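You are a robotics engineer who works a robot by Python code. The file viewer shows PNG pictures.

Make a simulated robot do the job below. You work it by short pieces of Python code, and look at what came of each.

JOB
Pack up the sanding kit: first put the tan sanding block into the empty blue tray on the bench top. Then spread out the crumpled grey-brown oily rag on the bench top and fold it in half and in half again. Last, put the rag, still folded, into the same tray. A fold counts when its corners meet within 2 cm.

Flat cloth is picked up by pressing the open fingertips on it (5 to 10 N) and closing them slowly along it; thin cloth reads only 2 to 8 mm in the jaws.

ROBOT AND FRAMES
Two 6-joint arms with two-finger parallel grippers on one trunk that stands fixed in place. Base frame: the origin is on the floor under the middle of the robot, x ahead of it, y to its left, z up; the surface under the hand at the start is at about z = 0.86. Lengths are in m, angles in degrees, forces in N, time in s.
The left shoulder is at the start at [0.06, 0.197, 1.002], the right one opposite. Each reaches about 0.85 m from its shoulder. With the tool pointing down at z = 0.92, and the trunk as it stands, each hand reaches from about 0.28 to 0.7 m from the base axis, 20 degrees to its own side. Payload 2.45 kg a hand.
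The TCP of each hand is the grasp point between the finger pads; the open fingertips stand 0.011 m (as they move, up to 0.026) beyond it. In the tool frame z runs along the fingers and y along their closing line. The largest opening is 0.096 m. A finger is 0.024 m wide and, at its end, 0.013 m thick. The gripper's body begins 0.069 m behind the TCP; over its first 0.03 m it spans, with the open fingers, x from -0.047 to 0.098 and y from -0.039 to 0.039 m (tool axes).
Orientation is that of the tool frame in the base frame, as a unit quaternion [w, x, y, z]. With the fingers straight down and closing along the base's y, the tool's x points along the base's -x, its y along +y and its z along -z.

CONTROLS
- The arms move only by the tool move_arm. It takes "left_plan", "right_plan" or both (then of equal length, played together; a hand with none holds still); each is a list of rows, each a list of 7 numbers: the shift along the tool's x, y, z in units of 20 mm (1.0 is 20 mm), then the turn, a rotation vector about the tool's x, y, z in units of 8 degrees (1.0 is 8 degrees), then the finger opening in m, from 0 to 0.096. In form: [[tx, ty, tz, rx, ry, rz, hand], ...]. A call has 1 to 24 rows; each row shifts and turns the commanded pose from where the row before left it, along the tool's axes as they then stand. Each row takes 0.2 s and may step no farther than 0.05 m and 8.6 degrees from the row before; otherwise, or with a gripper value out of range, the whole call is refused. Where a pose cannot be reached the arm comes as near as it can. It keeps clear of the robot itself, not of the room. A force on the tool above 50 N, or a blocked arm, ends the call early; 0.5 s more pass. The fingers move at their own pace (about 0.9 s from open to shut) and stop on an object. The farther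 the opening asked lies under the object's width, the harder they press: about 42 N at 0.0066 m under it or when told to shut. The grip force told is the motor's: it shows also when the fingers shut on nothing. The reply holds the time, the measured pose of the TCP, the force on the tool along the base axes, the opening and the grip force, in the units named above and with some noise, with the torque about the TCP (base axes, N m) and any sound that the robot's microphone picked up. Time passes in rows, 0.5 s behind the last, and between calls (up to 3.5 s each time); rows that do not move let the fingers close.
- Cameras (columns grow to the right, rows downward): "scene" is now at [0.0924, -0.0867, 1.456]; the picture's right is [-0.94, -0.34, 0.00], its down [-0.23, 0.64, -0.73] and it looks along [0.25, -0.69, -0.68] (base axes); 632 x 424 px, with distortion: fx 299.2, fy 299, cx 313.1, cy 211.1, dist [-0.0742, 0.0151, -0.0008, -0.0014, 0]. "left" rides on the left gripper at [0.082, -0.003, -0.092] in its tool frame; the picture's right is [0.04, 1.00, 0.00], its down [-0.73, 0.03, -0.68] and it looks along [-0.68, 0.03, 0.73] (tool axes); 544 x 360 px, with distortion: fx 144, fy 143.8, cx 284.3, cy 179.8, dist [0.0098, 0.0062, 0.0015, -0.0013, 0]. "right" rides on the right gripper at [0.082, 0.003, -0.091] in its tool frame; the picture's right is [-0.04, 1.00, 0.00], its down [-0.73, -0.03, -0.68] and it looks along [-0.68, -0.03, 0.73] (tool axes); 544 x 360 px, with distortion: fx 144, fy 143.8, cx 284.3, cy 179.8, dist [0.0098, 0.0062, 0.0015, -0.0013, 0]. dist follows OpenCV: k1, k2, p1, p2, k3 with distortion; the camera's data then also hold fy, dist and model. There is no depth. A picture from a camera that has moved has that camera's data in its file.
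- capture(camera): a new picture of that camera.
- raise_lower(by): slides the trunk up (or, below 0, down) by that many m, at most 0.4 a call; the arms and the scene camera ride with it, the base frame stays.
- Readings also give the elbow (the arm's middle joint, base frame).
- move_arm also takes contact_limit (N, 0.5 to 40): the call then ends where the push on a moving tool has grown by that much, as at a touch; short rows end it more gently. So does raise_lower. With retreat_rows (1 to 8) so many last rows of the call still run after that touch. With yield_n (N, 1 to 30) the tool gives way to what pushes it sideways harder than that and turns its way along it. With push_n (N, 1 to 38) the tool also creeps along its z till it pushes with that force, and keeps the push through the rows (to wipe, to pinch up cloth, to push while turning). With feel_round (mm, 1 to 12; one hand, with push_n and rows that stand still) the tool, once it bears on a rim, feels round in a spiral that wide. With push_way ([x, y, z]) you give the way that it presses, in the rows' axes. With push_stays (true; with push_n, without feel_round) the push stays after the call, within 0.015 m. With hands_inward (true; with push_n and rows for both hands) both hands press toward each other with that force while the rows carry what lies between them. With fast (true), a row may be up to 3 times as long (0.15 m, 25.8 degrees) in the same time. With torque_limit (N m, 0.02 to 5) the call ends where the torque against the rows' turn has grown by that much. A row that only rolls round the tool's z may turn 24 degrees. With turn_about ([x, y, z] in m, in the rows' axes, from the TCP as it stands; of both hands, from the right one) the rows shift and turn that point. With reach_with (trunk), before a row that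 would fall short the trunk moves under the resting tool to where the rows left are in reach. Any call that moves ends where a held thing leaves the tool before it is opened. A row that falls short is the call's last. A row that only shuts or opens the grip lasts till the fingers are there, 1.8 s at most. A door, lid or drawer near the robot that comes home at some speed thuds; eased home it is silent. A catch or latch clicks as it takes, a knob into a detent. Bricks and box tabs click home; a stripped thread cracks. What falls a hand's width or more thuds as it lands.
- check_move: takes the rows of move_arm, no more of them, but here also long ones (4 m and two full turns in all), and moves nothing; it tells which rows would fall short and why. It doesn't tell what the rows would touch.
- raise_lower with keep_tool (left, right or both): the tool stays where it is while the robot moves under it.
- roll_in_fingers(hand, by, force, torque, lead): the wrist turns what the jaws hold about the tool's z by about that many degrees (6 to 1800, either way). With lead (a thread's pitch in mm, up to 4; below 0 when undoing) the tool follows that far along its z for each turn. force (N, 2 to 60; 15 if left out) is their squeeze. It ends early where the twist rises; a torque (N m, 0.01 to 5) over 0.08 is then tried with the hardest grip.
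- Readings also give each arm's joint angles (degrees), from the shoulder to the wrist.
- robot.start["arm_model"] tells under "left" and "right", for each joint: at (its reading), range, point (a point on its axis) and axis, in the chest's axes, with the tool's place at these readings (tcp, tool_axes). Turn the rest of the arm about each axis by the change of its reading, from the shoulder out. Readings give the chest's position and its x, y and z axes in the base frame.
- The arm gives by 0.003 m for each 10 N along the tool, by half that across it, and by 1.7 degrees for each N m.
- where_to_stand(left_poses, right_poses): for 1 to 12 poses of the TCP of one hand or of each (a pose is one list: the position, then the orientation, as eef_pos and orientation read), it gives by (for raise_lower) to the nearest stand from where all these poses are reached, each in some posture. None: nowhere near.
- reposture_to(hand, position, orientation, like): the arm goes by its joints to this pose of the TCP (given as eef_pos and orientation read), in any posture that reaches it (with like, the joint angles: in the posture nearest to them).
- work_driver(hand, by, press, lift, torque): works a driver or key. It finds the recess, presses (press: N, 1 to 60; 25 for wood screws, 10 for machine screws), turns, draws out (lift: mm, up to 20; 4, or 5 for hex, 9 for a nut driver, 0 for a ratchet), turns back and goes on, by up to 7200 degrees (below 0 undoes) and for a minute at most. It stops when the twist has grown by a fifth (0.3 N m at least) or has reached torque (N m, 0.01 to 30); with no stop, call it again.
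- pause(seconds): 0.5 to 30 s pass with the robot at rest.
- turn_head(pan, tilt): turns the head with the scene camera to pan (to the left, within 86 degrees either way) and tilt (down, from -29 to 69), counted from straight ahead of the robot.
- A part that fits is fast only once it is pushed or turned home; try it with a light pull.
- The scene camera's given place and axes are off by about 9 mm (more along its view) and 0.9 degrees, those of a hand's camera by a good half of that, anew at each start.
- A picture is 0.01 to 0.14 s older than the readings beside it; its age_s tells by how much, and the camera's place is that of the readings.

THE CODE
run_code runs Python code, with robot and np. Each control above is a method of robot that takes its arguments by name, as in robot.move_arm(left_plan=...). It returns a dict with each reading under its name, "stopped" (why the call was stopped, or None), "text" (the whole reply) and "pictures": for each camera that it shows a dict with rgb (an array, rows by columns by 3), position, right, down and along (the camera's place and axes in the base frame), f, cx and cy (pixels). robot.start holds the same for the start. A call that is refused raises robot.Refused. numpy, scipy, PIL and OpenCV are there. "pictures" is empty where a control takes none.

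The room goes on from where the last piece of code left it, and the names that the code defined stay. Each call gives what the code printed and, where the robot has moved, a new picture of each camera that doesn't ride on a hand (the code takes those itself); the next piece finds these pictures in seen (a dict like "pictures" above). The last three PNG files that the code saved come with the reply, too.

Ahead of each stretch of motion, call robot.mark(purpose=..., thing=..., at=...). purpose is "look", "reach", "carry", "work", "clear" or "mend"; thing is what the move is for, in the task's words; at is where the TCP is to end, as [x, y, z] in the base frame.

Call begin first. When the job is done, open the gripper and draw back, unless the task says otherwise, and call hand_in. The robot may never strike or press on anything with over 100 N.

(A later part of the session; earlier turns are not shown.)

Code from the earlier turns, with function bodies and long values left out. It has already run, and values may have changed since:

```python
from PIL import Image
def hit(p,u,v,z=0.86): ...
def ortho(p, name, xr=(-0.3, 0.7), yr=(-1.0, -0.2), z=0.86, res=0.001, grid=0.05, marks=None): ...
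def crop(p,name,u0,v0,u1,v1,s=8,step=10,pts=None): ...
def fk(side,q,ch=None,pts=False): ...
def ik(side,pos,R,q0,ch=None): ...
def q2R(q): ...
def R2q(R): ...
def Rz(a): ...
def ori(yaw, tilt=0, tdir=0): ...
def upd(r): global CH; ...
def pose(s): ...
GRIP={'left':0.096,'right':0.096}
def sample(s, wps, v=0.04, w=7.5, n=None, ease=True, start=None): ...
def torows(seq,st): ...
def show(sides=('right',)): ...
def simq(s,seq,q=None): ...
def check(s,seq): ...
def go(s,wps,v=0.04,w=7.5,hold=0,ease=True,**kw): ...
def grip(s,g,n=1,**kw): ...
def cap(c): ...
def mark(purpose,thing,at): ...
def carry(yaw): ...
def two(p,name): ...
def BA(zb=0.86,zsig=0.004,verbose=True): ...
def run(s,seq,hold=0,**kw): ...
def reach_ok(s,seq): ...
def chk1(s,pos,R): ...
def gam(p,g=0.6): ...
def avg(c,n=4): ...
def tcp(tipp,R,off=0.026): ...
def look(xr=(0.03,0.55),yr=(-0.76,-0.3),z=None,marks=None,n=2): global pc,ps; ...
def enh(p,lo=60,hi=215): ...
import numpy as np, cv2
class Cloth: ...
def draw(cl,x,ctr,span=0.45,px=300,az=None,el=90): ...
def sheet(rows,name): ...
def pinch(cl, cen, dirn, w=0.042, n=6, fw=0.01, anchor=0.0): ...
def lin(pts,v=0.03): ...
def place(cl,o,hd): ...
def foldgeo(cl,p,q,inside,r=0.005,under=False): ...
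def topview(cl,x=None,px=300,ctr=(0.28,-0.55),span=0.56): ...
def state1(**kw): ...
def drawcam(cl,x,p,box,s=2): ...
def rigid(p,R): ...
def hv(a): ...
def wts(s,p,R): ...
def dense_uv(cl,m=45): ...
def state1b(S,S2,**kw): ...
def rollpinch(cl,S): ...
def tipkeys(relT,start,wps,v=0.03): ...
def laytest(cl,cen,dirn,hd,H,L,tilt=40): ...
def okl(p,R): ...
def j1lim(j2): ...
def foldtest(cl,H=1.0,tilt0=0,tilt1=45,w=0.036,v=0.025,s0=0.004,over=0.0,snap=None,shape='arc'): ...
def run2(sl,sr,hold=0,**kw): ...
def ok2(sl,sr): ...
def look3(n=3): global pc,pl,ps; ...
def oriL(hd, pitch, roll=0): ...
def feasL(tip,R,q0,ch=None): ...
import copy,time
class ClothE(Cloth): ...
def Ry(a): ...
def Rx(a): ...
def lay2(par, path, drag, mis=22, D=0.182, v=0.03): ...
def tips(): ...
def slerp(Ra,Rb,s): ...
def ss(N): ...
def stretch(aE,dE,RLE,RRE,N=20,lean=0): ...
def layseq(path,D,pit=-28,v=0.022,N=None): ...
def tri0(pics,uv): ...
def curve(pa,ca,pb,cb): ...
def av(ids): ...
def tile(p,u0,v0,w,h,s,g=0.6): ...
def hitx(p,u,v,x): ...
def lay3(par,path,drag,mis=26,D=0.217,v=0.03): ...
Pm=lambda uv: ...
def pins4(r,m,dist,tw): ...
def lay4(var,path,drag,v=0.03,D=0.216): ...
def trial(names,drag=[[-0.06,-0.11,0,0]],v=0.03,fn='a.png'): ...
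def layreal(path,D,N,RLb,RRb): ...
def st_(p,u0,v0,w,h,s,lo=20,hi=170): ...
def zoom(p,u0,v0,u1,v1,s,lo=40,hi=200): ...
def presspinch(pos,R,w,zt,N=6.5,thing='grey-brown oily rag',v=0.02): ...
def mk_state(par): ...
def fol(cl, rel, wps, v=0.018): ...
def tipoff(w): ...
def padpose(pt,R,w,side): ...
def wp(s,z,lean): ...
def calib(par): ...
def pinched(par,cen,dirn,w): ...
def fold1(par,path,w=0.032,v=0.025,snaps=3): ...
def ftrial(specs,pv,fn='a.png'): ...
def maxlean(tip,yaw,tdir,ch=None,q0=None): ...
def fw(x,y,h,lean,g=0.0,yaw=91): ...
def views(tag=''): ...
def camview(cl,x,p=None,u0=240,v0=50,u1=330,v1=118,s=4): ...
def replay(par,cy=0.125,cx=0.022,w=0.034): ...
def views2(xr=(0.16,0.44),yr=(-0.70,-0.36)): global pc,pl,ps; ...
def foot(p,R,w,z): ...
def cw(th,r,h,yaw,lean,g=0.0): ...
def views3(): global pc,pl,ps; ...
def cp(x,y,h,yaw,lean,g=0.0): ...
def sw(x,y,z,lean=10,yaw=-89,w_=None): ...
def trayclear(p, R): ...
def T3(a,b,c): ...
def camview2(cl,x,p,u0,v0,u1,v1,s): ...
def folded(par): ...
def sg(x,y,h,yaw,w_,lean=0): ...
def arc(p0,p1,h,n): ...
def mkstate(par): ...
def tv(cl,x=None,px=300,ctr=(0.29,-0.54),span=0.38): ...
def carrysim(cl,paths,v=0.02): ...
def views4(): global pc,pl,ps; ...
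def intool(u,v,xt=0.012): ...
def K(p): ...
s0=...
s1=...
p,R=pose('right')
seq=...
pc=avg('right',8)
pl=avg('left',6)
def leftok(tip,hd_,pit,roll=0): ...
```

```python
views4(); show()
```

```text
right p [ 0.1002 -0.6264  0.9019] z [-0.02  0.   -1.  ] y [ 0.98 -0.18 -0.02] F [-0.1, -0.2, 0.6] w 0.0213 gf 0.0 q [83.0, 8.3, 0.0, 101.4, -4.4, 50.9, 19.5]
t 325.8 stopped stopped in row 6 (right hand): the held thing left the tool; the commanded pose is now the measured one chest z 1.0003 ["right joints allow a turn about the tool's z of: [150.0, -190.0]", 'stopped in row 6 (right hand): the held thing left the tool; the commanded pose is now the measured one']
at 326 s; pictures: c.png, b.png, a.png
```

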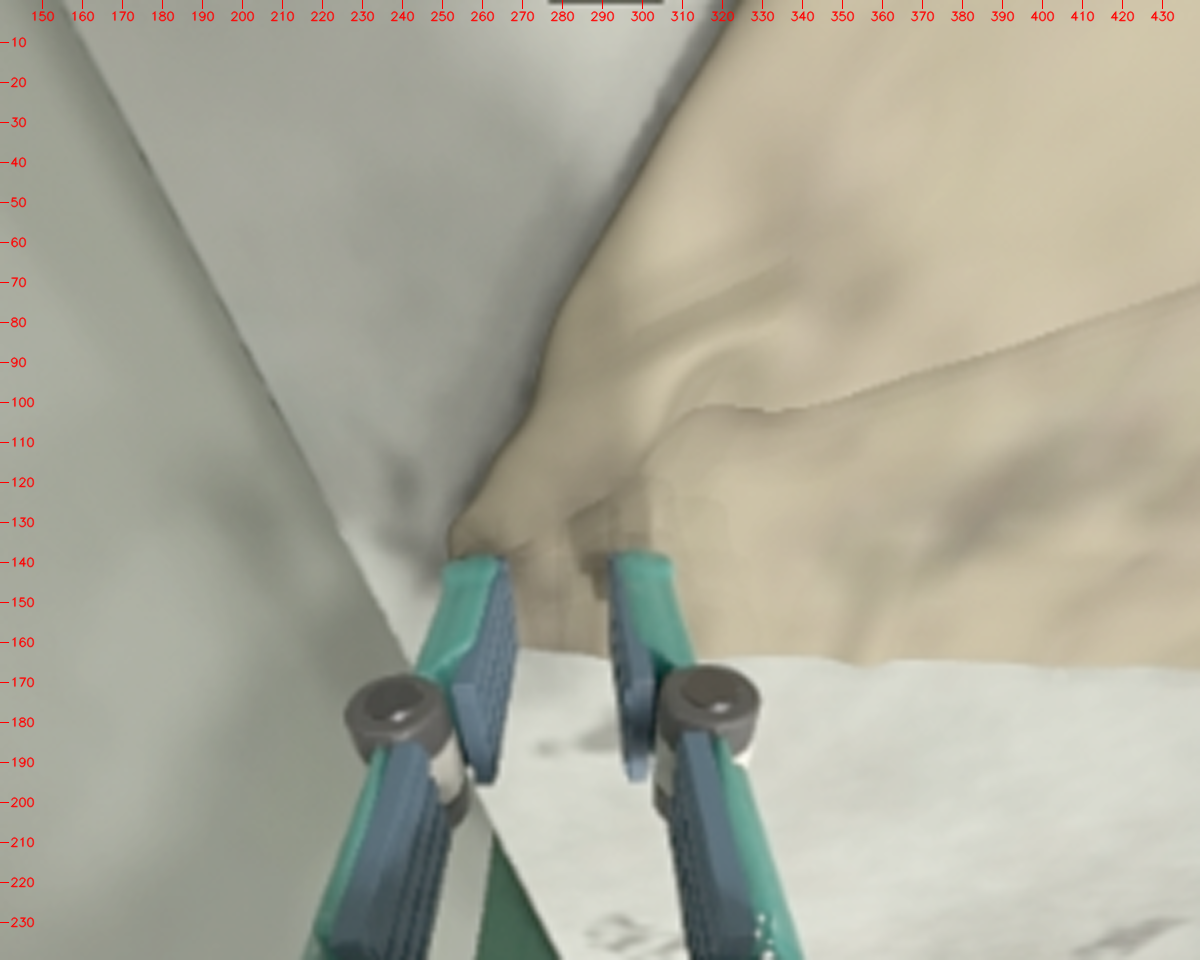

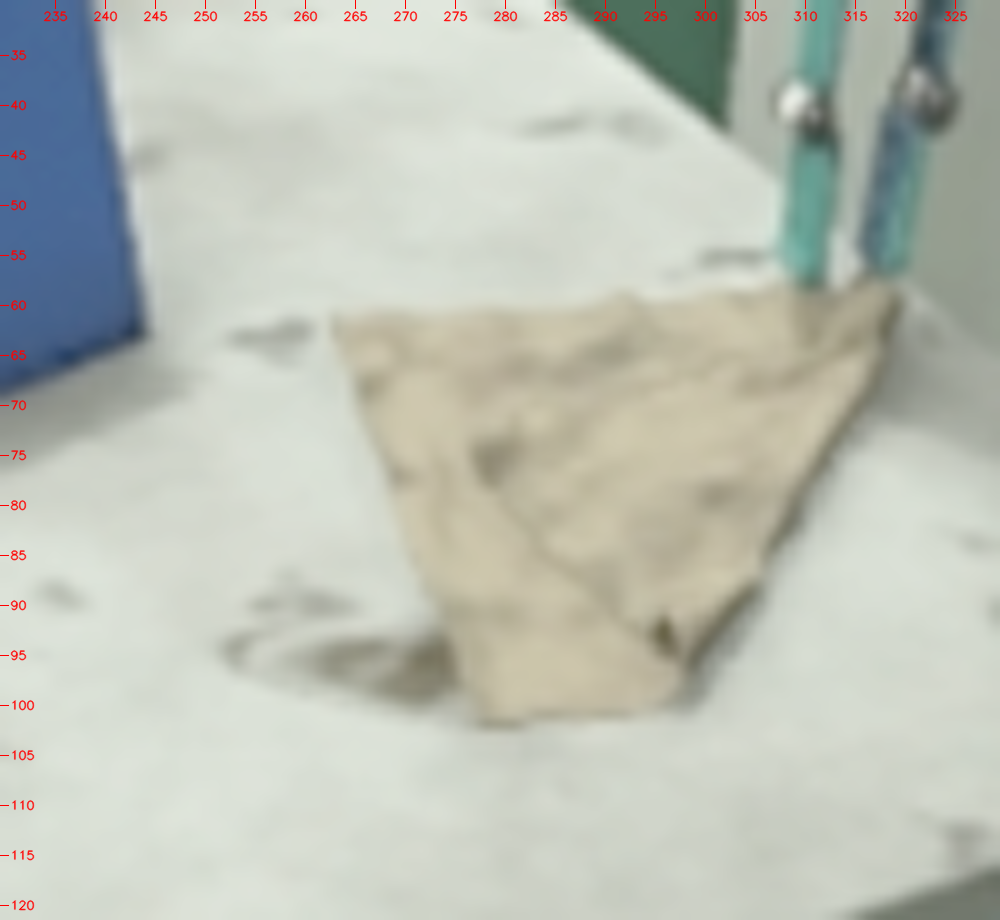

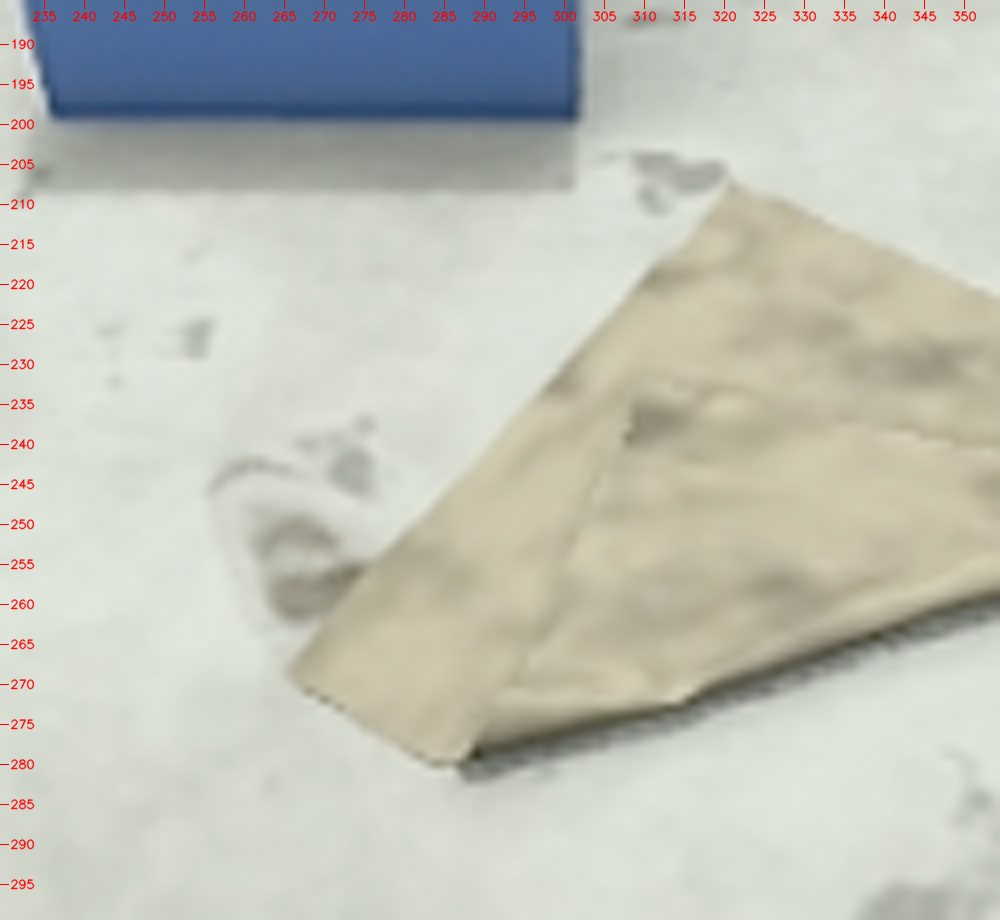

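```python
p,R=pose('right')
tg=p+np.array([0.01,0.004,0.025])
mark('clear','grey-brown oily rag',tg)
r=go('right',[(tg,R,0.021)],v=0.008)
pc=avg('right',4); crop(gam(pc,0.6),'c.png',140,0,440,240,s=4,step=10)
pl=avg('left',6); crop(gam(pl,0.6),'b.png',230,30,330,122,s=10,step=5)
ps=avg('scene',4); ortho(ps,'a.png',xr=(0.0,0.44),yr=(-0.76,-0.34),z=0.863,res=0.0004,grid=0.02)
```

```text
right p [ 0.1107 -0.6195  0.9263] z [-0.02  0.01 -1.  ] y [ 0.98 -0.18 -0.02] F [0.9, -0.2, -0.1] w 0.0213 gf 0.1 q [81.1, 5.9, 0.0, 100.2, -5.1, 54.7, 21.5]
t 327.4 stopped None chest z 1.0003 ["right joints allow a turn about the tool's z of: [150.0, -190.0]"]
at 327 s; pictures: scene, c.png, b.png, a.png
```

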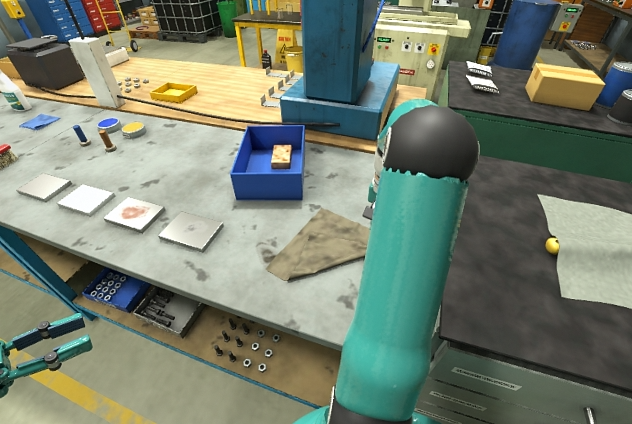

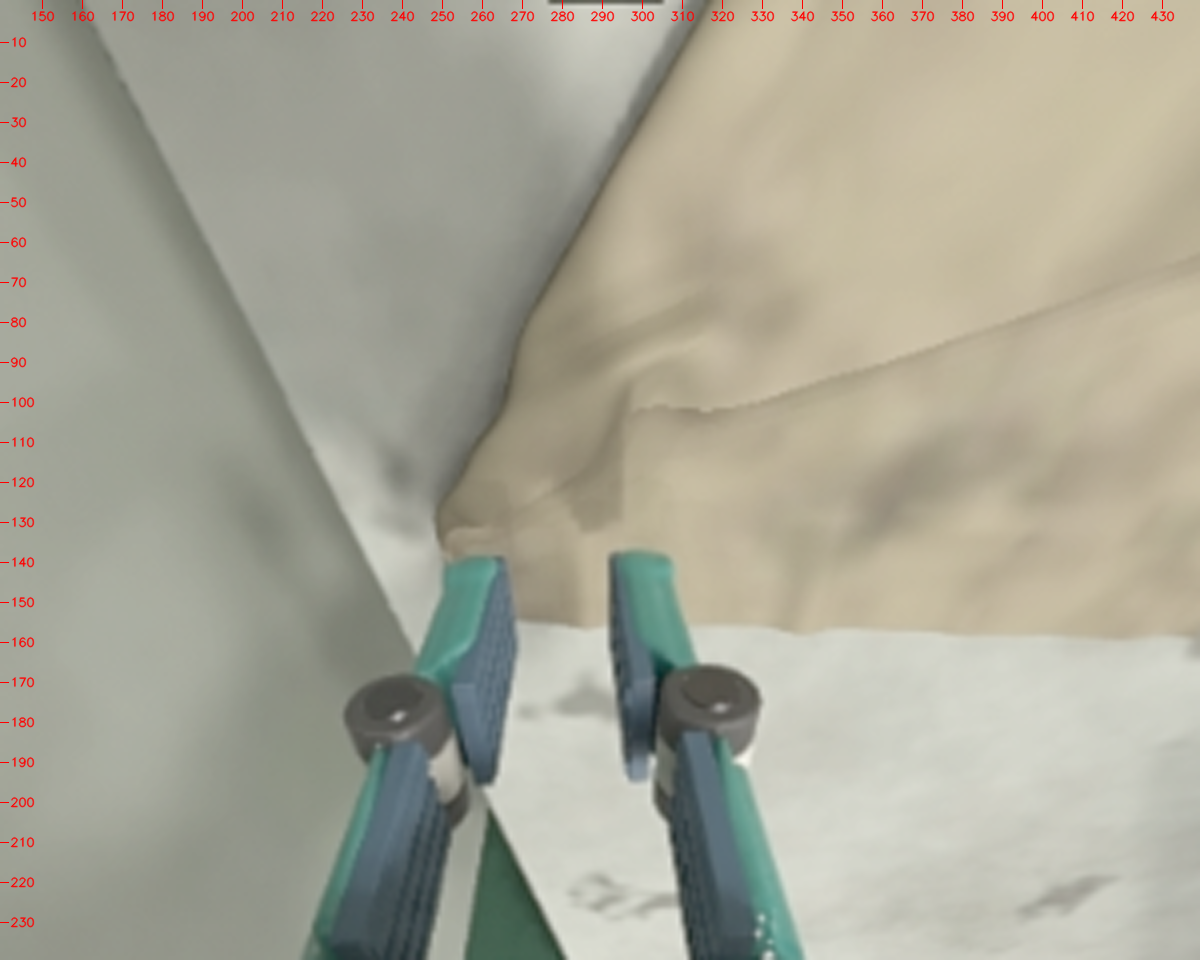

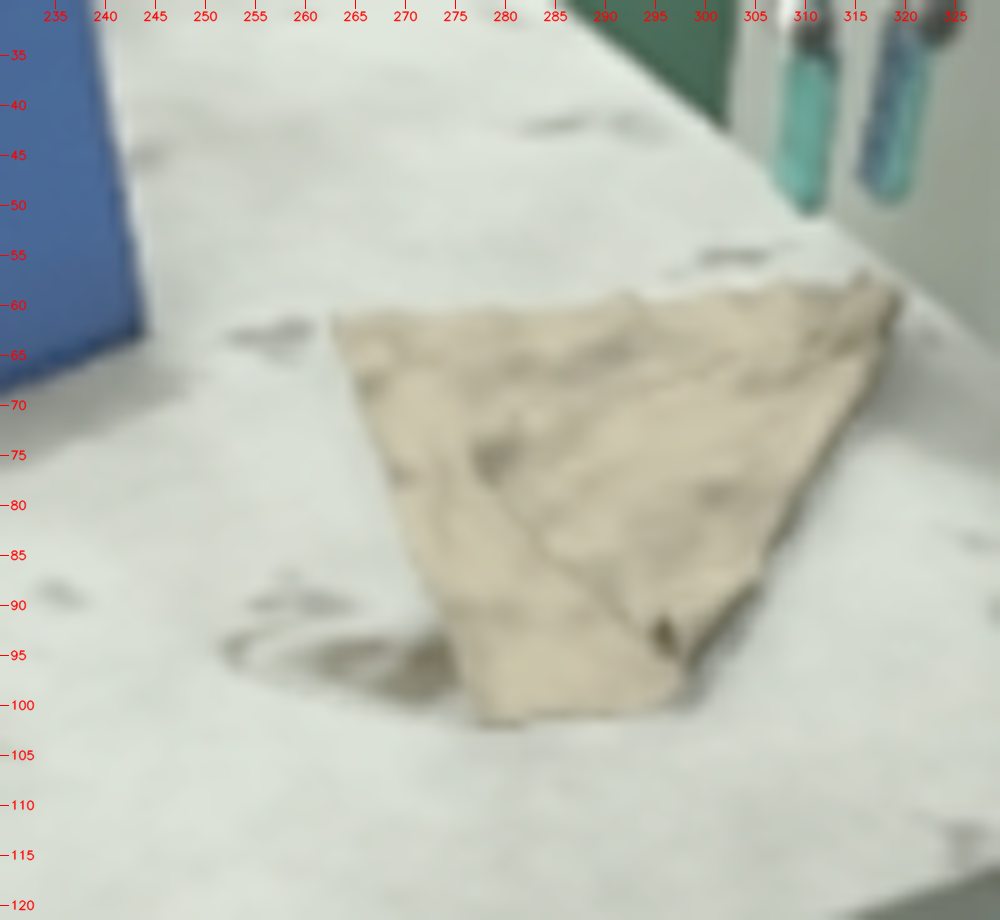

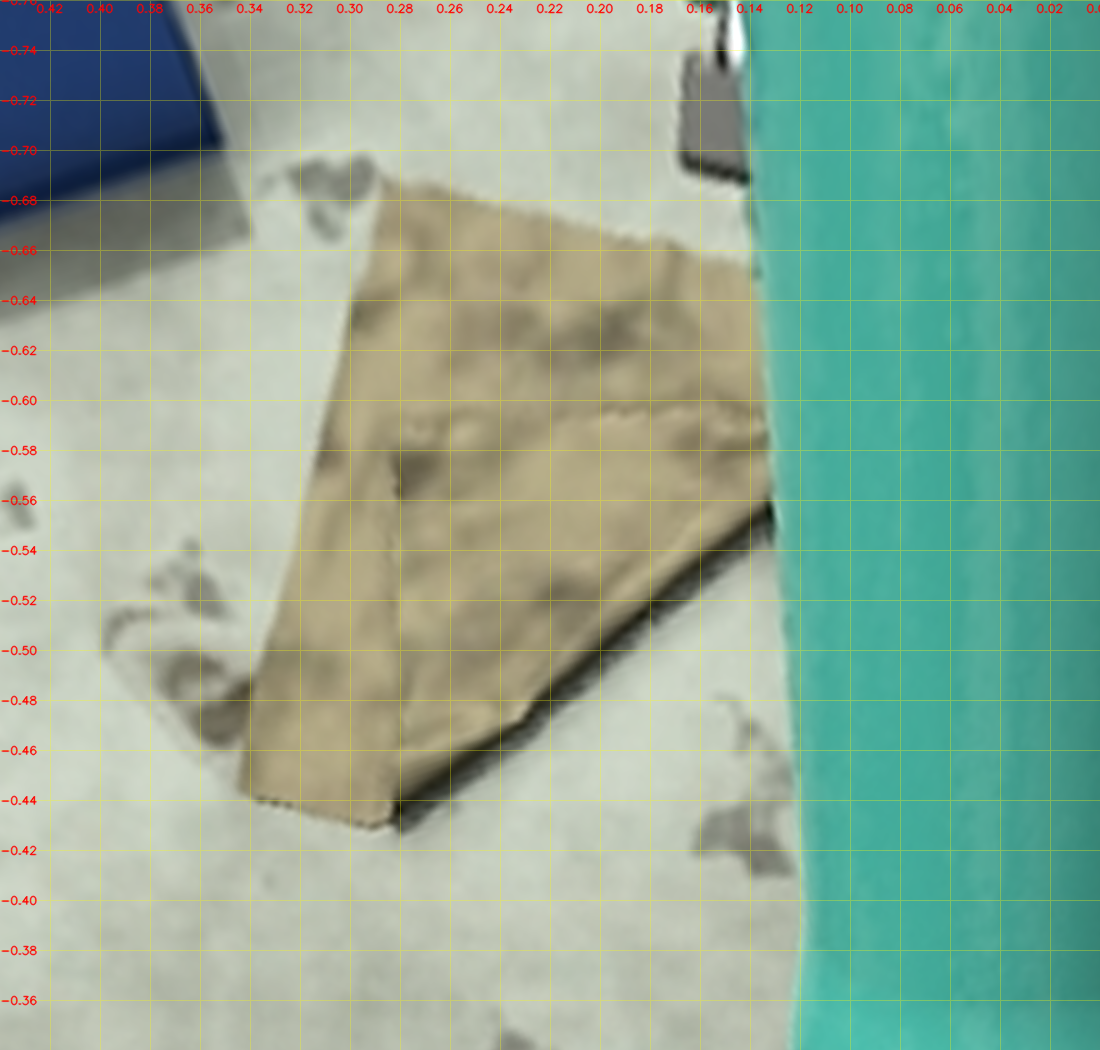

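```python
pc=avg('right',6)
crop(gam(pc,0.7),'c.png',0,0,544,360,s=2,step=20)
crop(enh(pc,40,215),'b.png',400,0,544,170,s=7,step=10)
ortho(pc,'a.png',xr=(0.0,0.44),yr=(-0.76,-0.34),z=0.863,res=0.0004,grid=0.02);
```

```text
at 327 s; pictures: c.png, b.png, a.png
```

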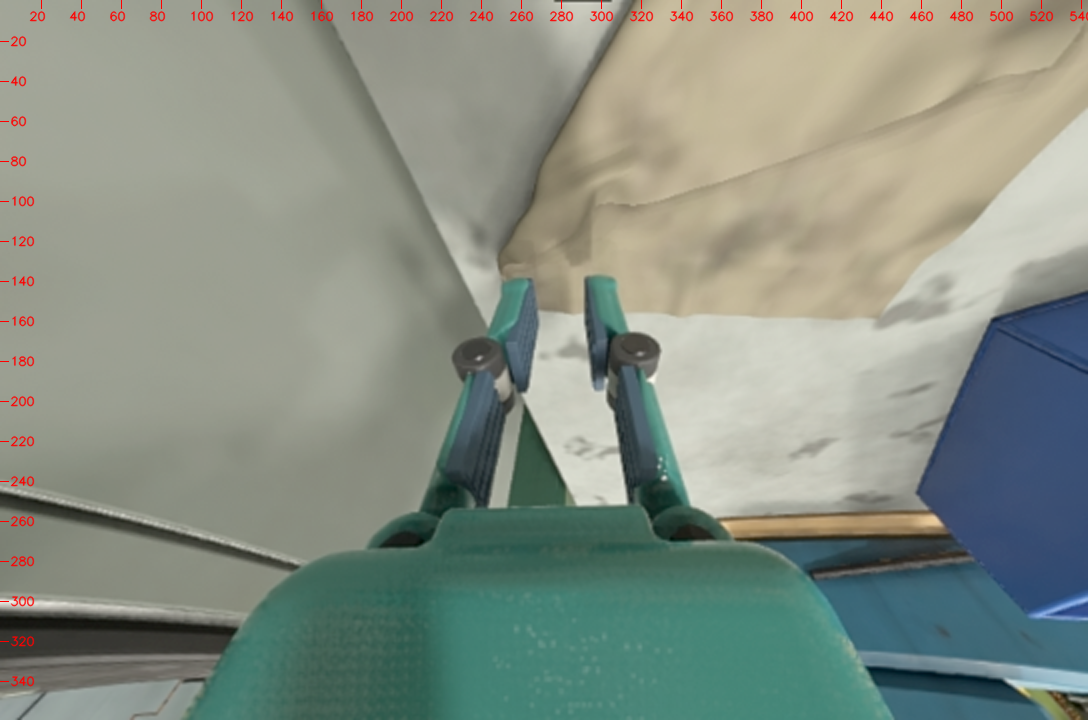

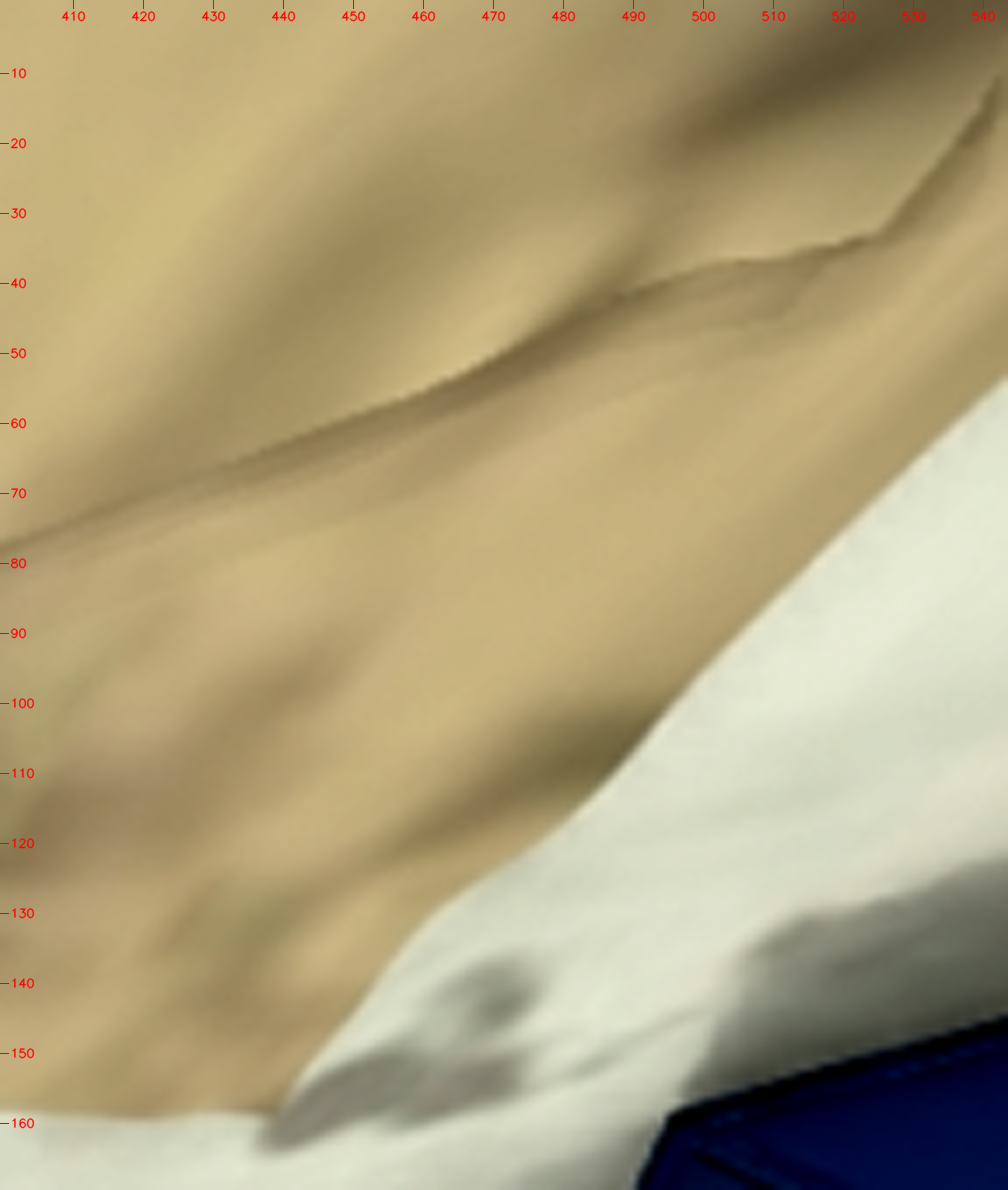

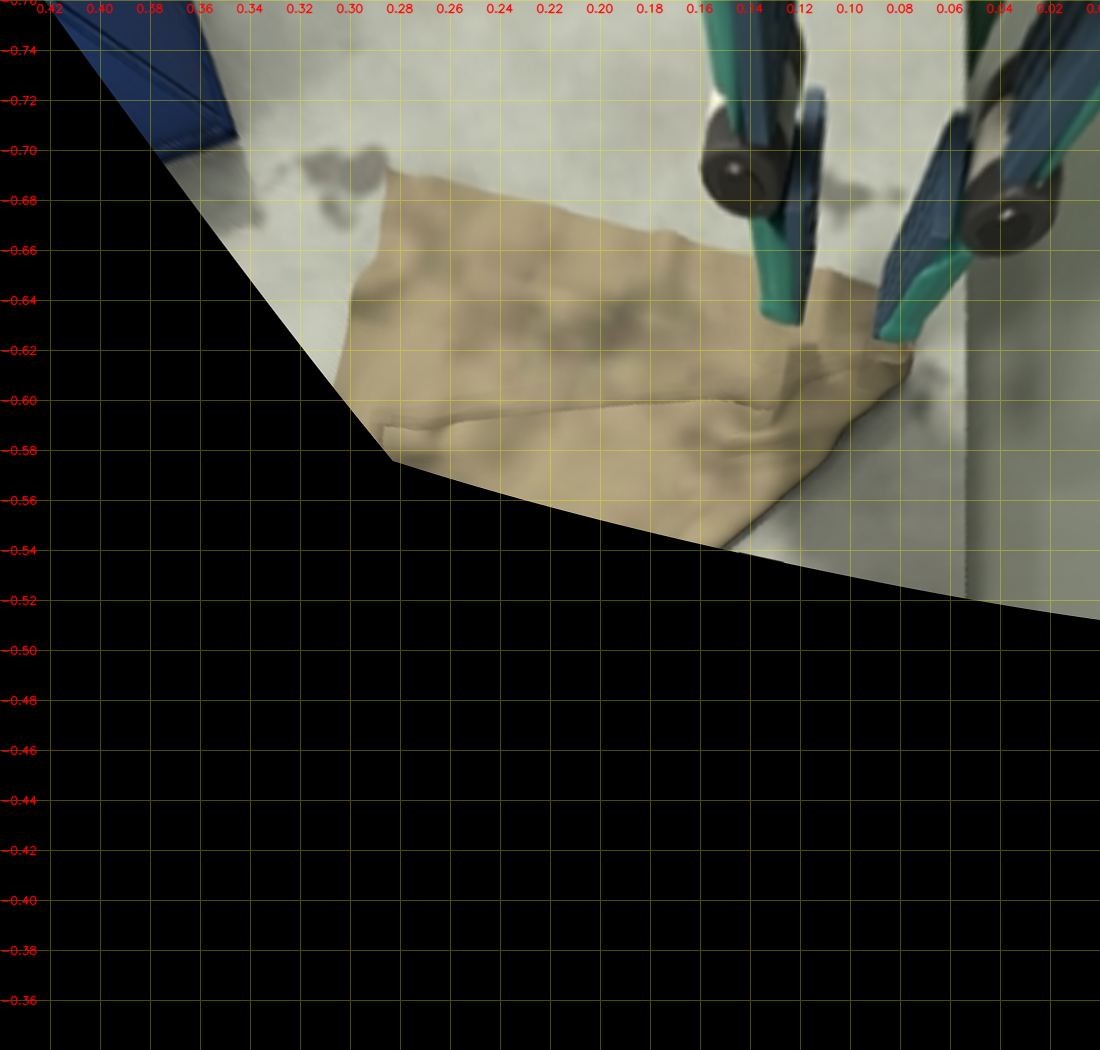

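```python
ps=avg('scene',8); pl=avg('left',8)
crop(enh(ps,60,200),'a.png',280,205,345,285,s=12,step=5)
crop(enh(pl,60,200),'b.png',255,50,325,110,s=14,step=5)
print(T3((525.5,33),(307.5,231.5),None))
print(T3((438.5,158.5),(320.7,207.3),(262.7,61)))
print(hit(ps,265.3,269,0.862),hit(pl,277.5,102,0.862))
```

```text
(s, N=11, S=0.222, S2=None, c=0.02, k=150.0, mu=0.8, mus=0.5, th=0.003, diag=0, h=0.008, damp=2.0, kd=None)
([0.292, -0.591, 0.859], np.float64(0.0006))
([0.286, -0.691, 0.864], np.float64(0.0029))
[ 0.34484208 -0.44358379  0.862     ] [ 0.34538972 -0.44771095  0.862     ]
at 327 s; pictures: a.png, b.png
```

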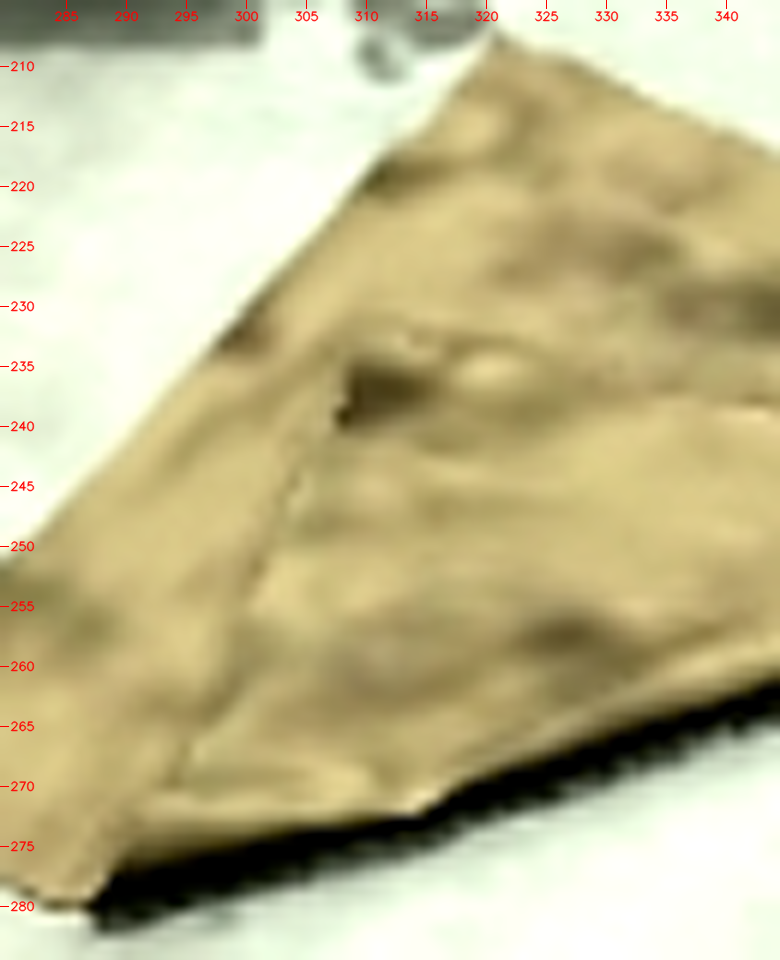

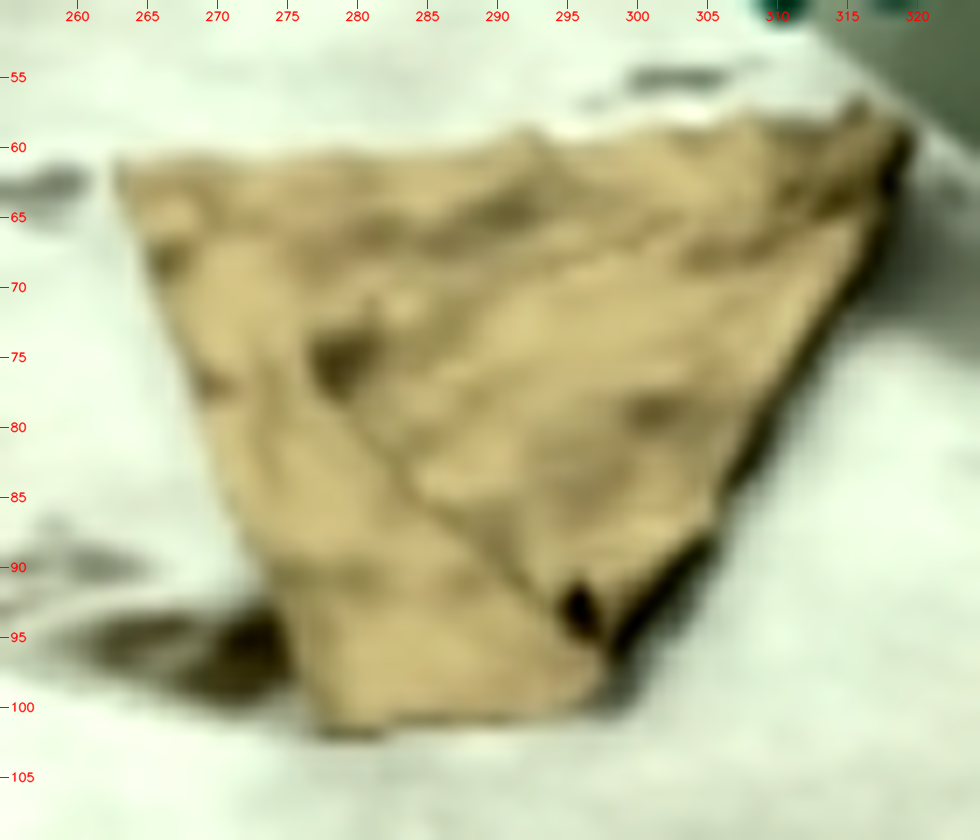

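```python
import time
par=dict(N=9,c=0.015,k=15,mu=1.0,mus=0.8,diag=1)
def nowstate(par):
    cl=Cloth(S=0.232,S2=0.25,**par); place(cl,(0.062,-0.637),-13.3)
    foldgeo(cl,(0.066,-0.616),(0.286,-0.428),(0.3,-0.65),r=0.005); cl.settle(0.2); return cl
t0=time.time(); par['N']=11; c0=nowstate(par); print(c0.corners().round(3),time.time()-t0)
ims=[]
def trial(paths,uv=(0.005,0.245)):
    c=copy.deepcopy(c0); X=c.pin([uv]); c.last=X
    c,st=carrysim(c,paths); c.release(0.3); print(c.corners().round(3).tolist())
    return [tv(c,x,ctr=(0.22,-0.55)) for x in st]+[tv(c,ctr=(0.22,-0.55))]
t0=time.time()
r1=trial([[(0.275,-0.56,0.05),(0.265,-0.50,0.10)],[(0.275,-0.45,0.10)],[(0.32,-0.44,0.06),(0.342,-0.445,0.015)]])
r2=trial([[(0.25,-0.54,0.06),(0.22,-0.48,0.11)],[(0.21,-0.43,0.12)],[(0.29,-0.435,0.085),(0.342,-0.445,0.015)]])
print(time.time()-t0)
Image.fromarray(np.vstack([np.hstack([tv(c0,ctr=(0.22,-0.55))]+r) for r in (r1,r2)])).save('a.png')
```

```text
[[ 0.101 -0.616  0.001]
 [ 0.288 -0.691  0.001]
 [ 0.34  -0.446  0.001]
 [ 0.286 -0.571  0.004]] 0.4402039051055908
[[0.21, -0.618, 0.004], [0.288, -0.691, 0.001], [0.344, -0.447, 0.001], [0.345, -0.447, 0.004]]
[[0.161, -0.56, 0.002], [0.286, -0.69, 0.001], [0.346, -0.447, 0.001], [0.346, -0.446, 0.009]]
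9.504091739654541
at 327 s; pictures: a.png
```

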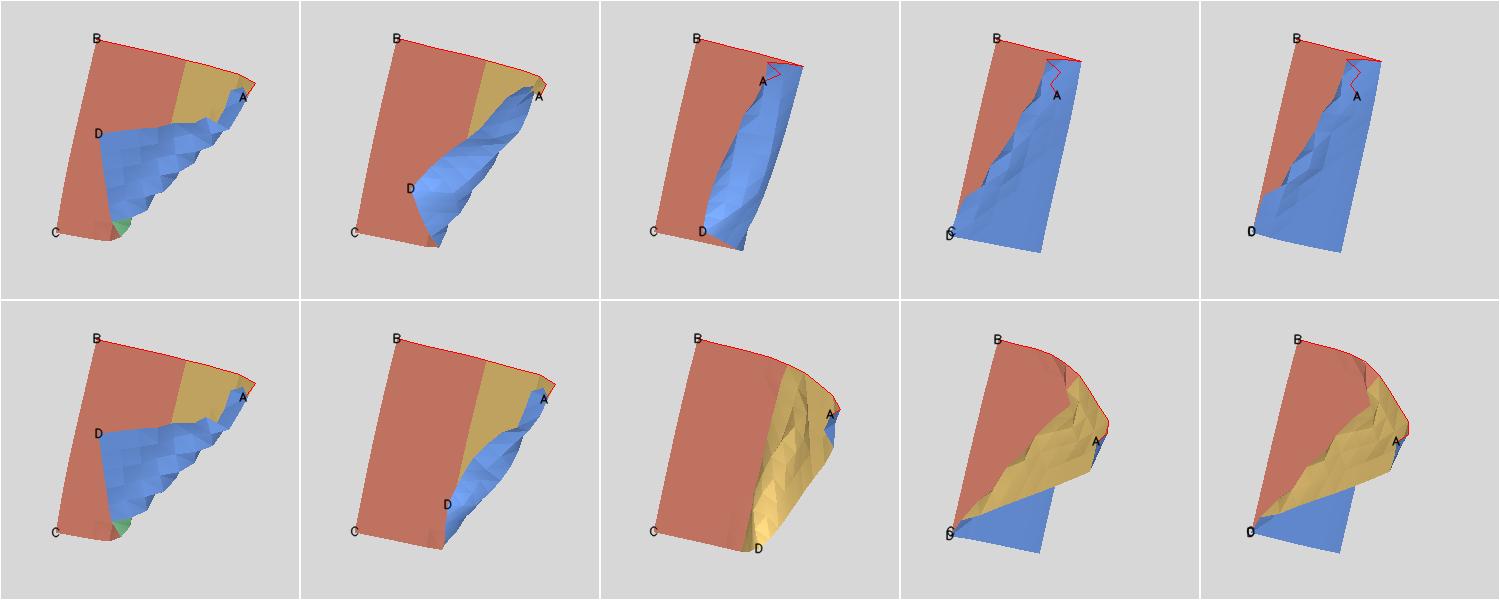

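```python
R=ori(-10); tg=np.array([0.275,-0.583,0.887+0.035])
p,Rc=pose('right')
mark('mend','grey-brown oily rag',tg)
seq=sample('right',[((0.19,-0.603,0.935),ori(-58),0.028),(tg,R,0.034)],v=0.03,w=7.5)
print(len(seq))
r=run('right',seq)
pc1=pc
pc=avg('right',6); crop(gam(pc,0.7),'c.png',160,20,400,220,s=5,step=10)
pl=avg('left',6); crop(enh(pl,20,215),'b.png',245,40,325,110,s=12,step=5)
ortho(pc,'a.png',xr=(0.18,0.38),yr=(-0.70,-0.48),z=0.8635,res=0.0002,grid=0.01);
```

```text
14
right p [ 0.273  -0.5853  0.9228] z [ 0.  0. -1.] y [0.17 0.98 0.  ] F [0.3, -0.3, 0.3] w 0.034 gf 0.1 q [56.1, 10.9, 0.0, 96.9, -13.0, 56.0, -40.4]
t 330.6 stopped None chest z 1.0003 ["right joints allow a turn about the tool's z of: [210.0, -130.0]"]
Traceback (most recent call last):
  File "code224", line 8, in <module>
    pc=avg('right',6); crop(gam(pc,0.7),'c.png',160,20,400,220,s=5,step=10)
  File "code29", line 6, in avg
    for i in range(n): p=cap(c); ims.append(np.asarray(p['rgb']).astype(float))
                         ~~~^^^
  File "code6", line 65, in cap
    p=robot.capture(camera=c)['pictures'][c]; P[c]=p; PICS.append((c,p)); return fix(p,c)
                                                                                 ~~~^^^^^
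  File "code4", line 6, in fix
    R=Rc(p); U,_,Vt=np.linalg.svd(R); R=U@Vt
TypeError: 'numpy.ndarray' object is not callable
at 331 s; pictures: scene
```

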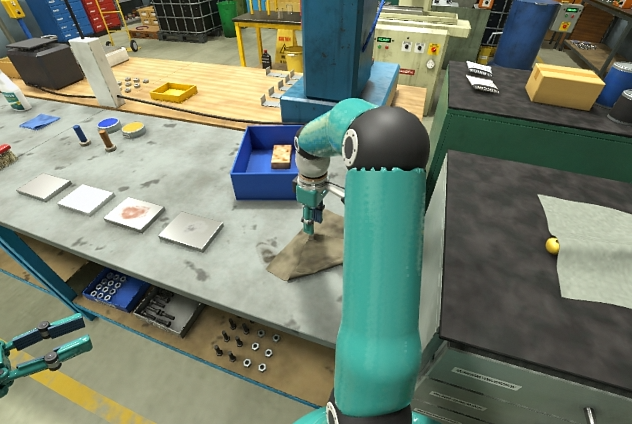

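```python
def Rc(p): return np.array([p['right'],p['down'],p['along']],float).T
print(T3((438.5,158.5),(320.7,207.3),(262.7,61)))
pc=avg('right',6); crop(gam(pc,0.7),'c.png',160,20,400,220,s=5,step=10)
pl=avg('left',6); crop(enh(pl,20,215),'b.png',245,40,325,110,s=12,step=5)
ortho(pc,'a.png',xr=(0.18,0.38),yr=(-0.70,-0.48),z=0.8635,res=0.0002,grid=0.01);
```

```text
([0.286, -0.691, 0.864], np.float64(0.0029))
at 331 s; pictures: c.png, b.png, a.png
```

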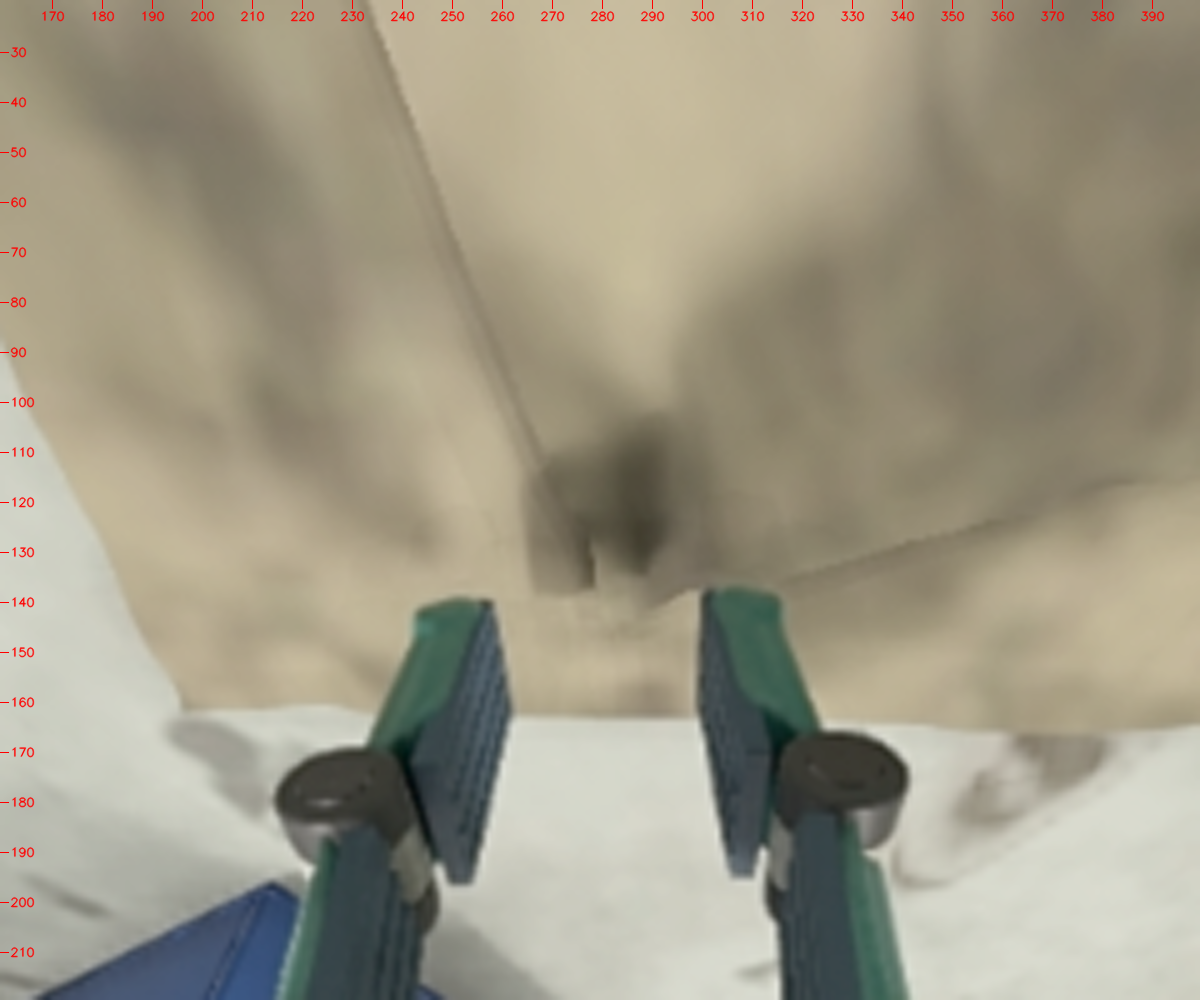

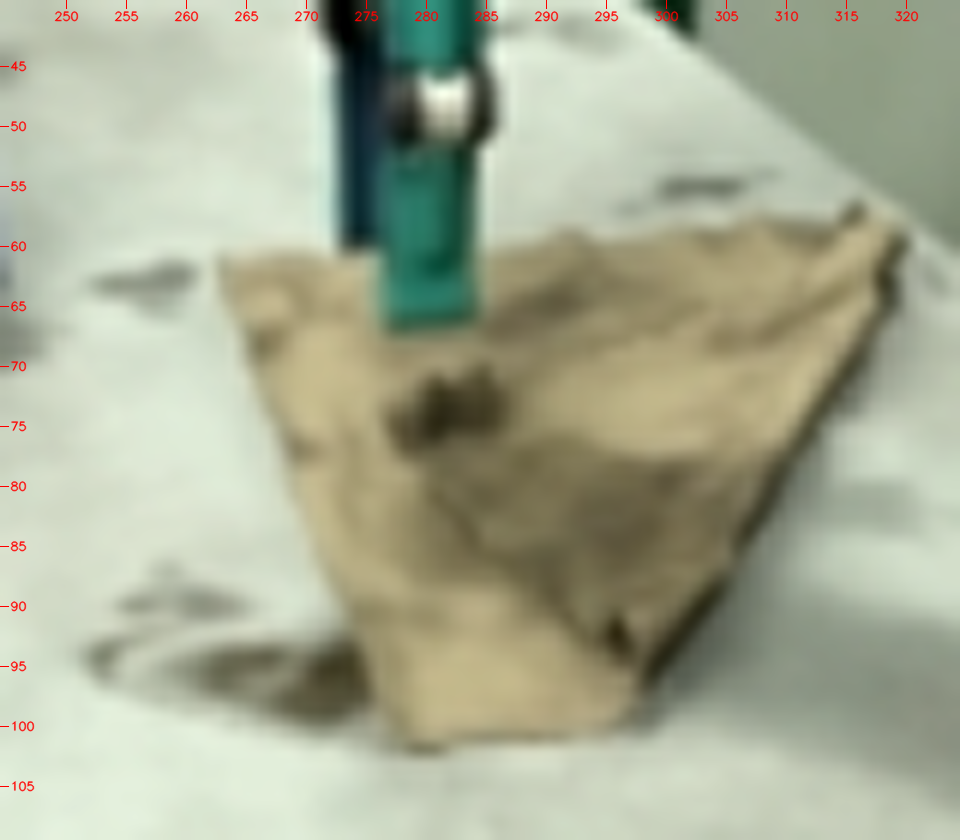

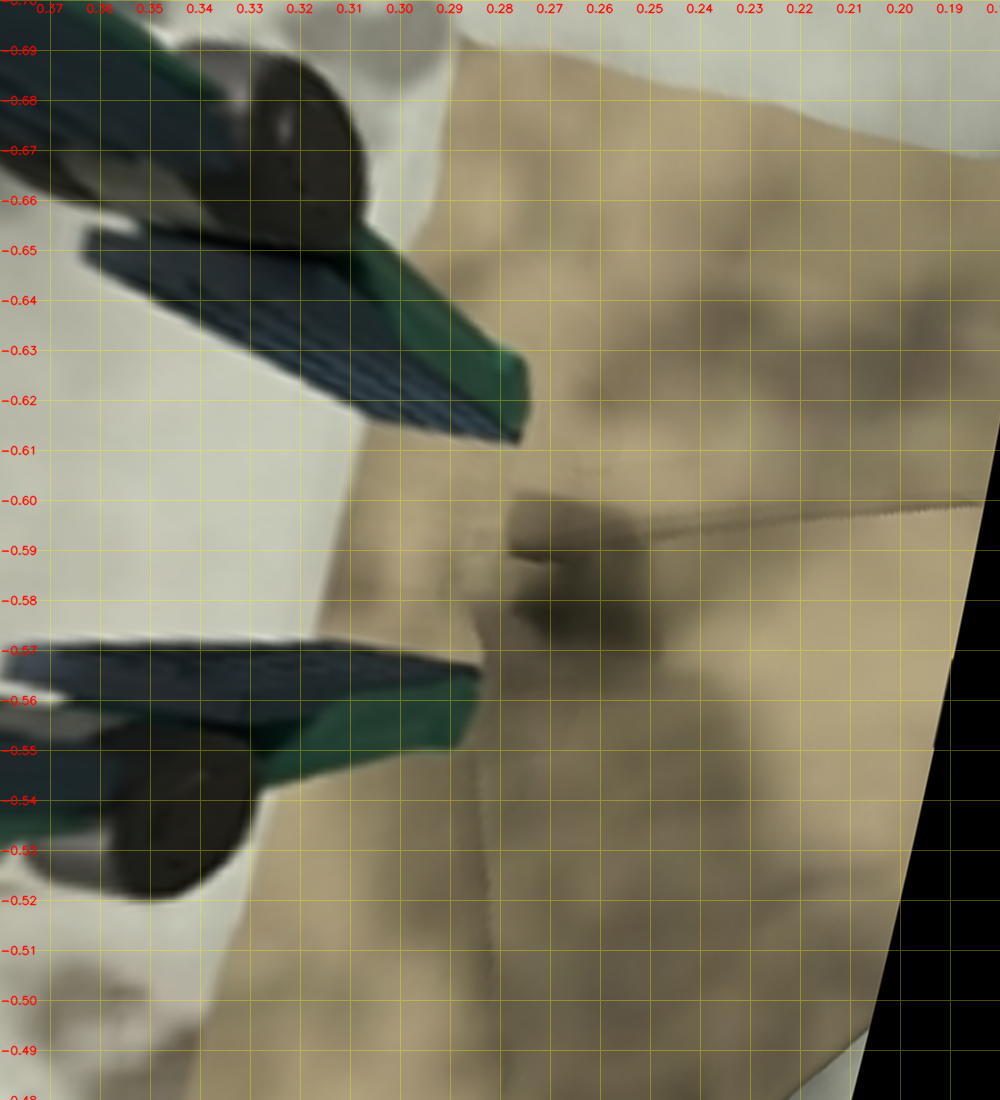

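```python
pc=avg('right',16)
crop(enh(pc,50,175),'c.png',245,90,335,165,s=12,step=5)
crop(enh(pc1,60,190),'b.png',470,0,544,70,s=13,step=5)
for uv in [(281,145),(282,147),(280,143)]:
    print(uv,tri0([pc1,pc],[(525.5,33),uv]))
print('B',tri0([pc1,pc],[(438.5,158.5),(196,161.5)]))
```

```text
(281, 145) (array([ 0.28946408, -0.58957136,  0.86062835]), np.float64(0.0008439211134175791))
(282, 147) (array([ 0.2948751 , -0.59015276,  0.85568241]), np.float64(0.0013579803721247262))
(280, 143) (array([ 0.28443755, -0.58902419,  0.8652477 ]), np.float64(0.00037275357276819716))
B (array([ 0.29033993, -0.69693882,  0.85824845]), np.float64(0.0003432571335169098))
at 331 s; pictures: c.png, b.png
```

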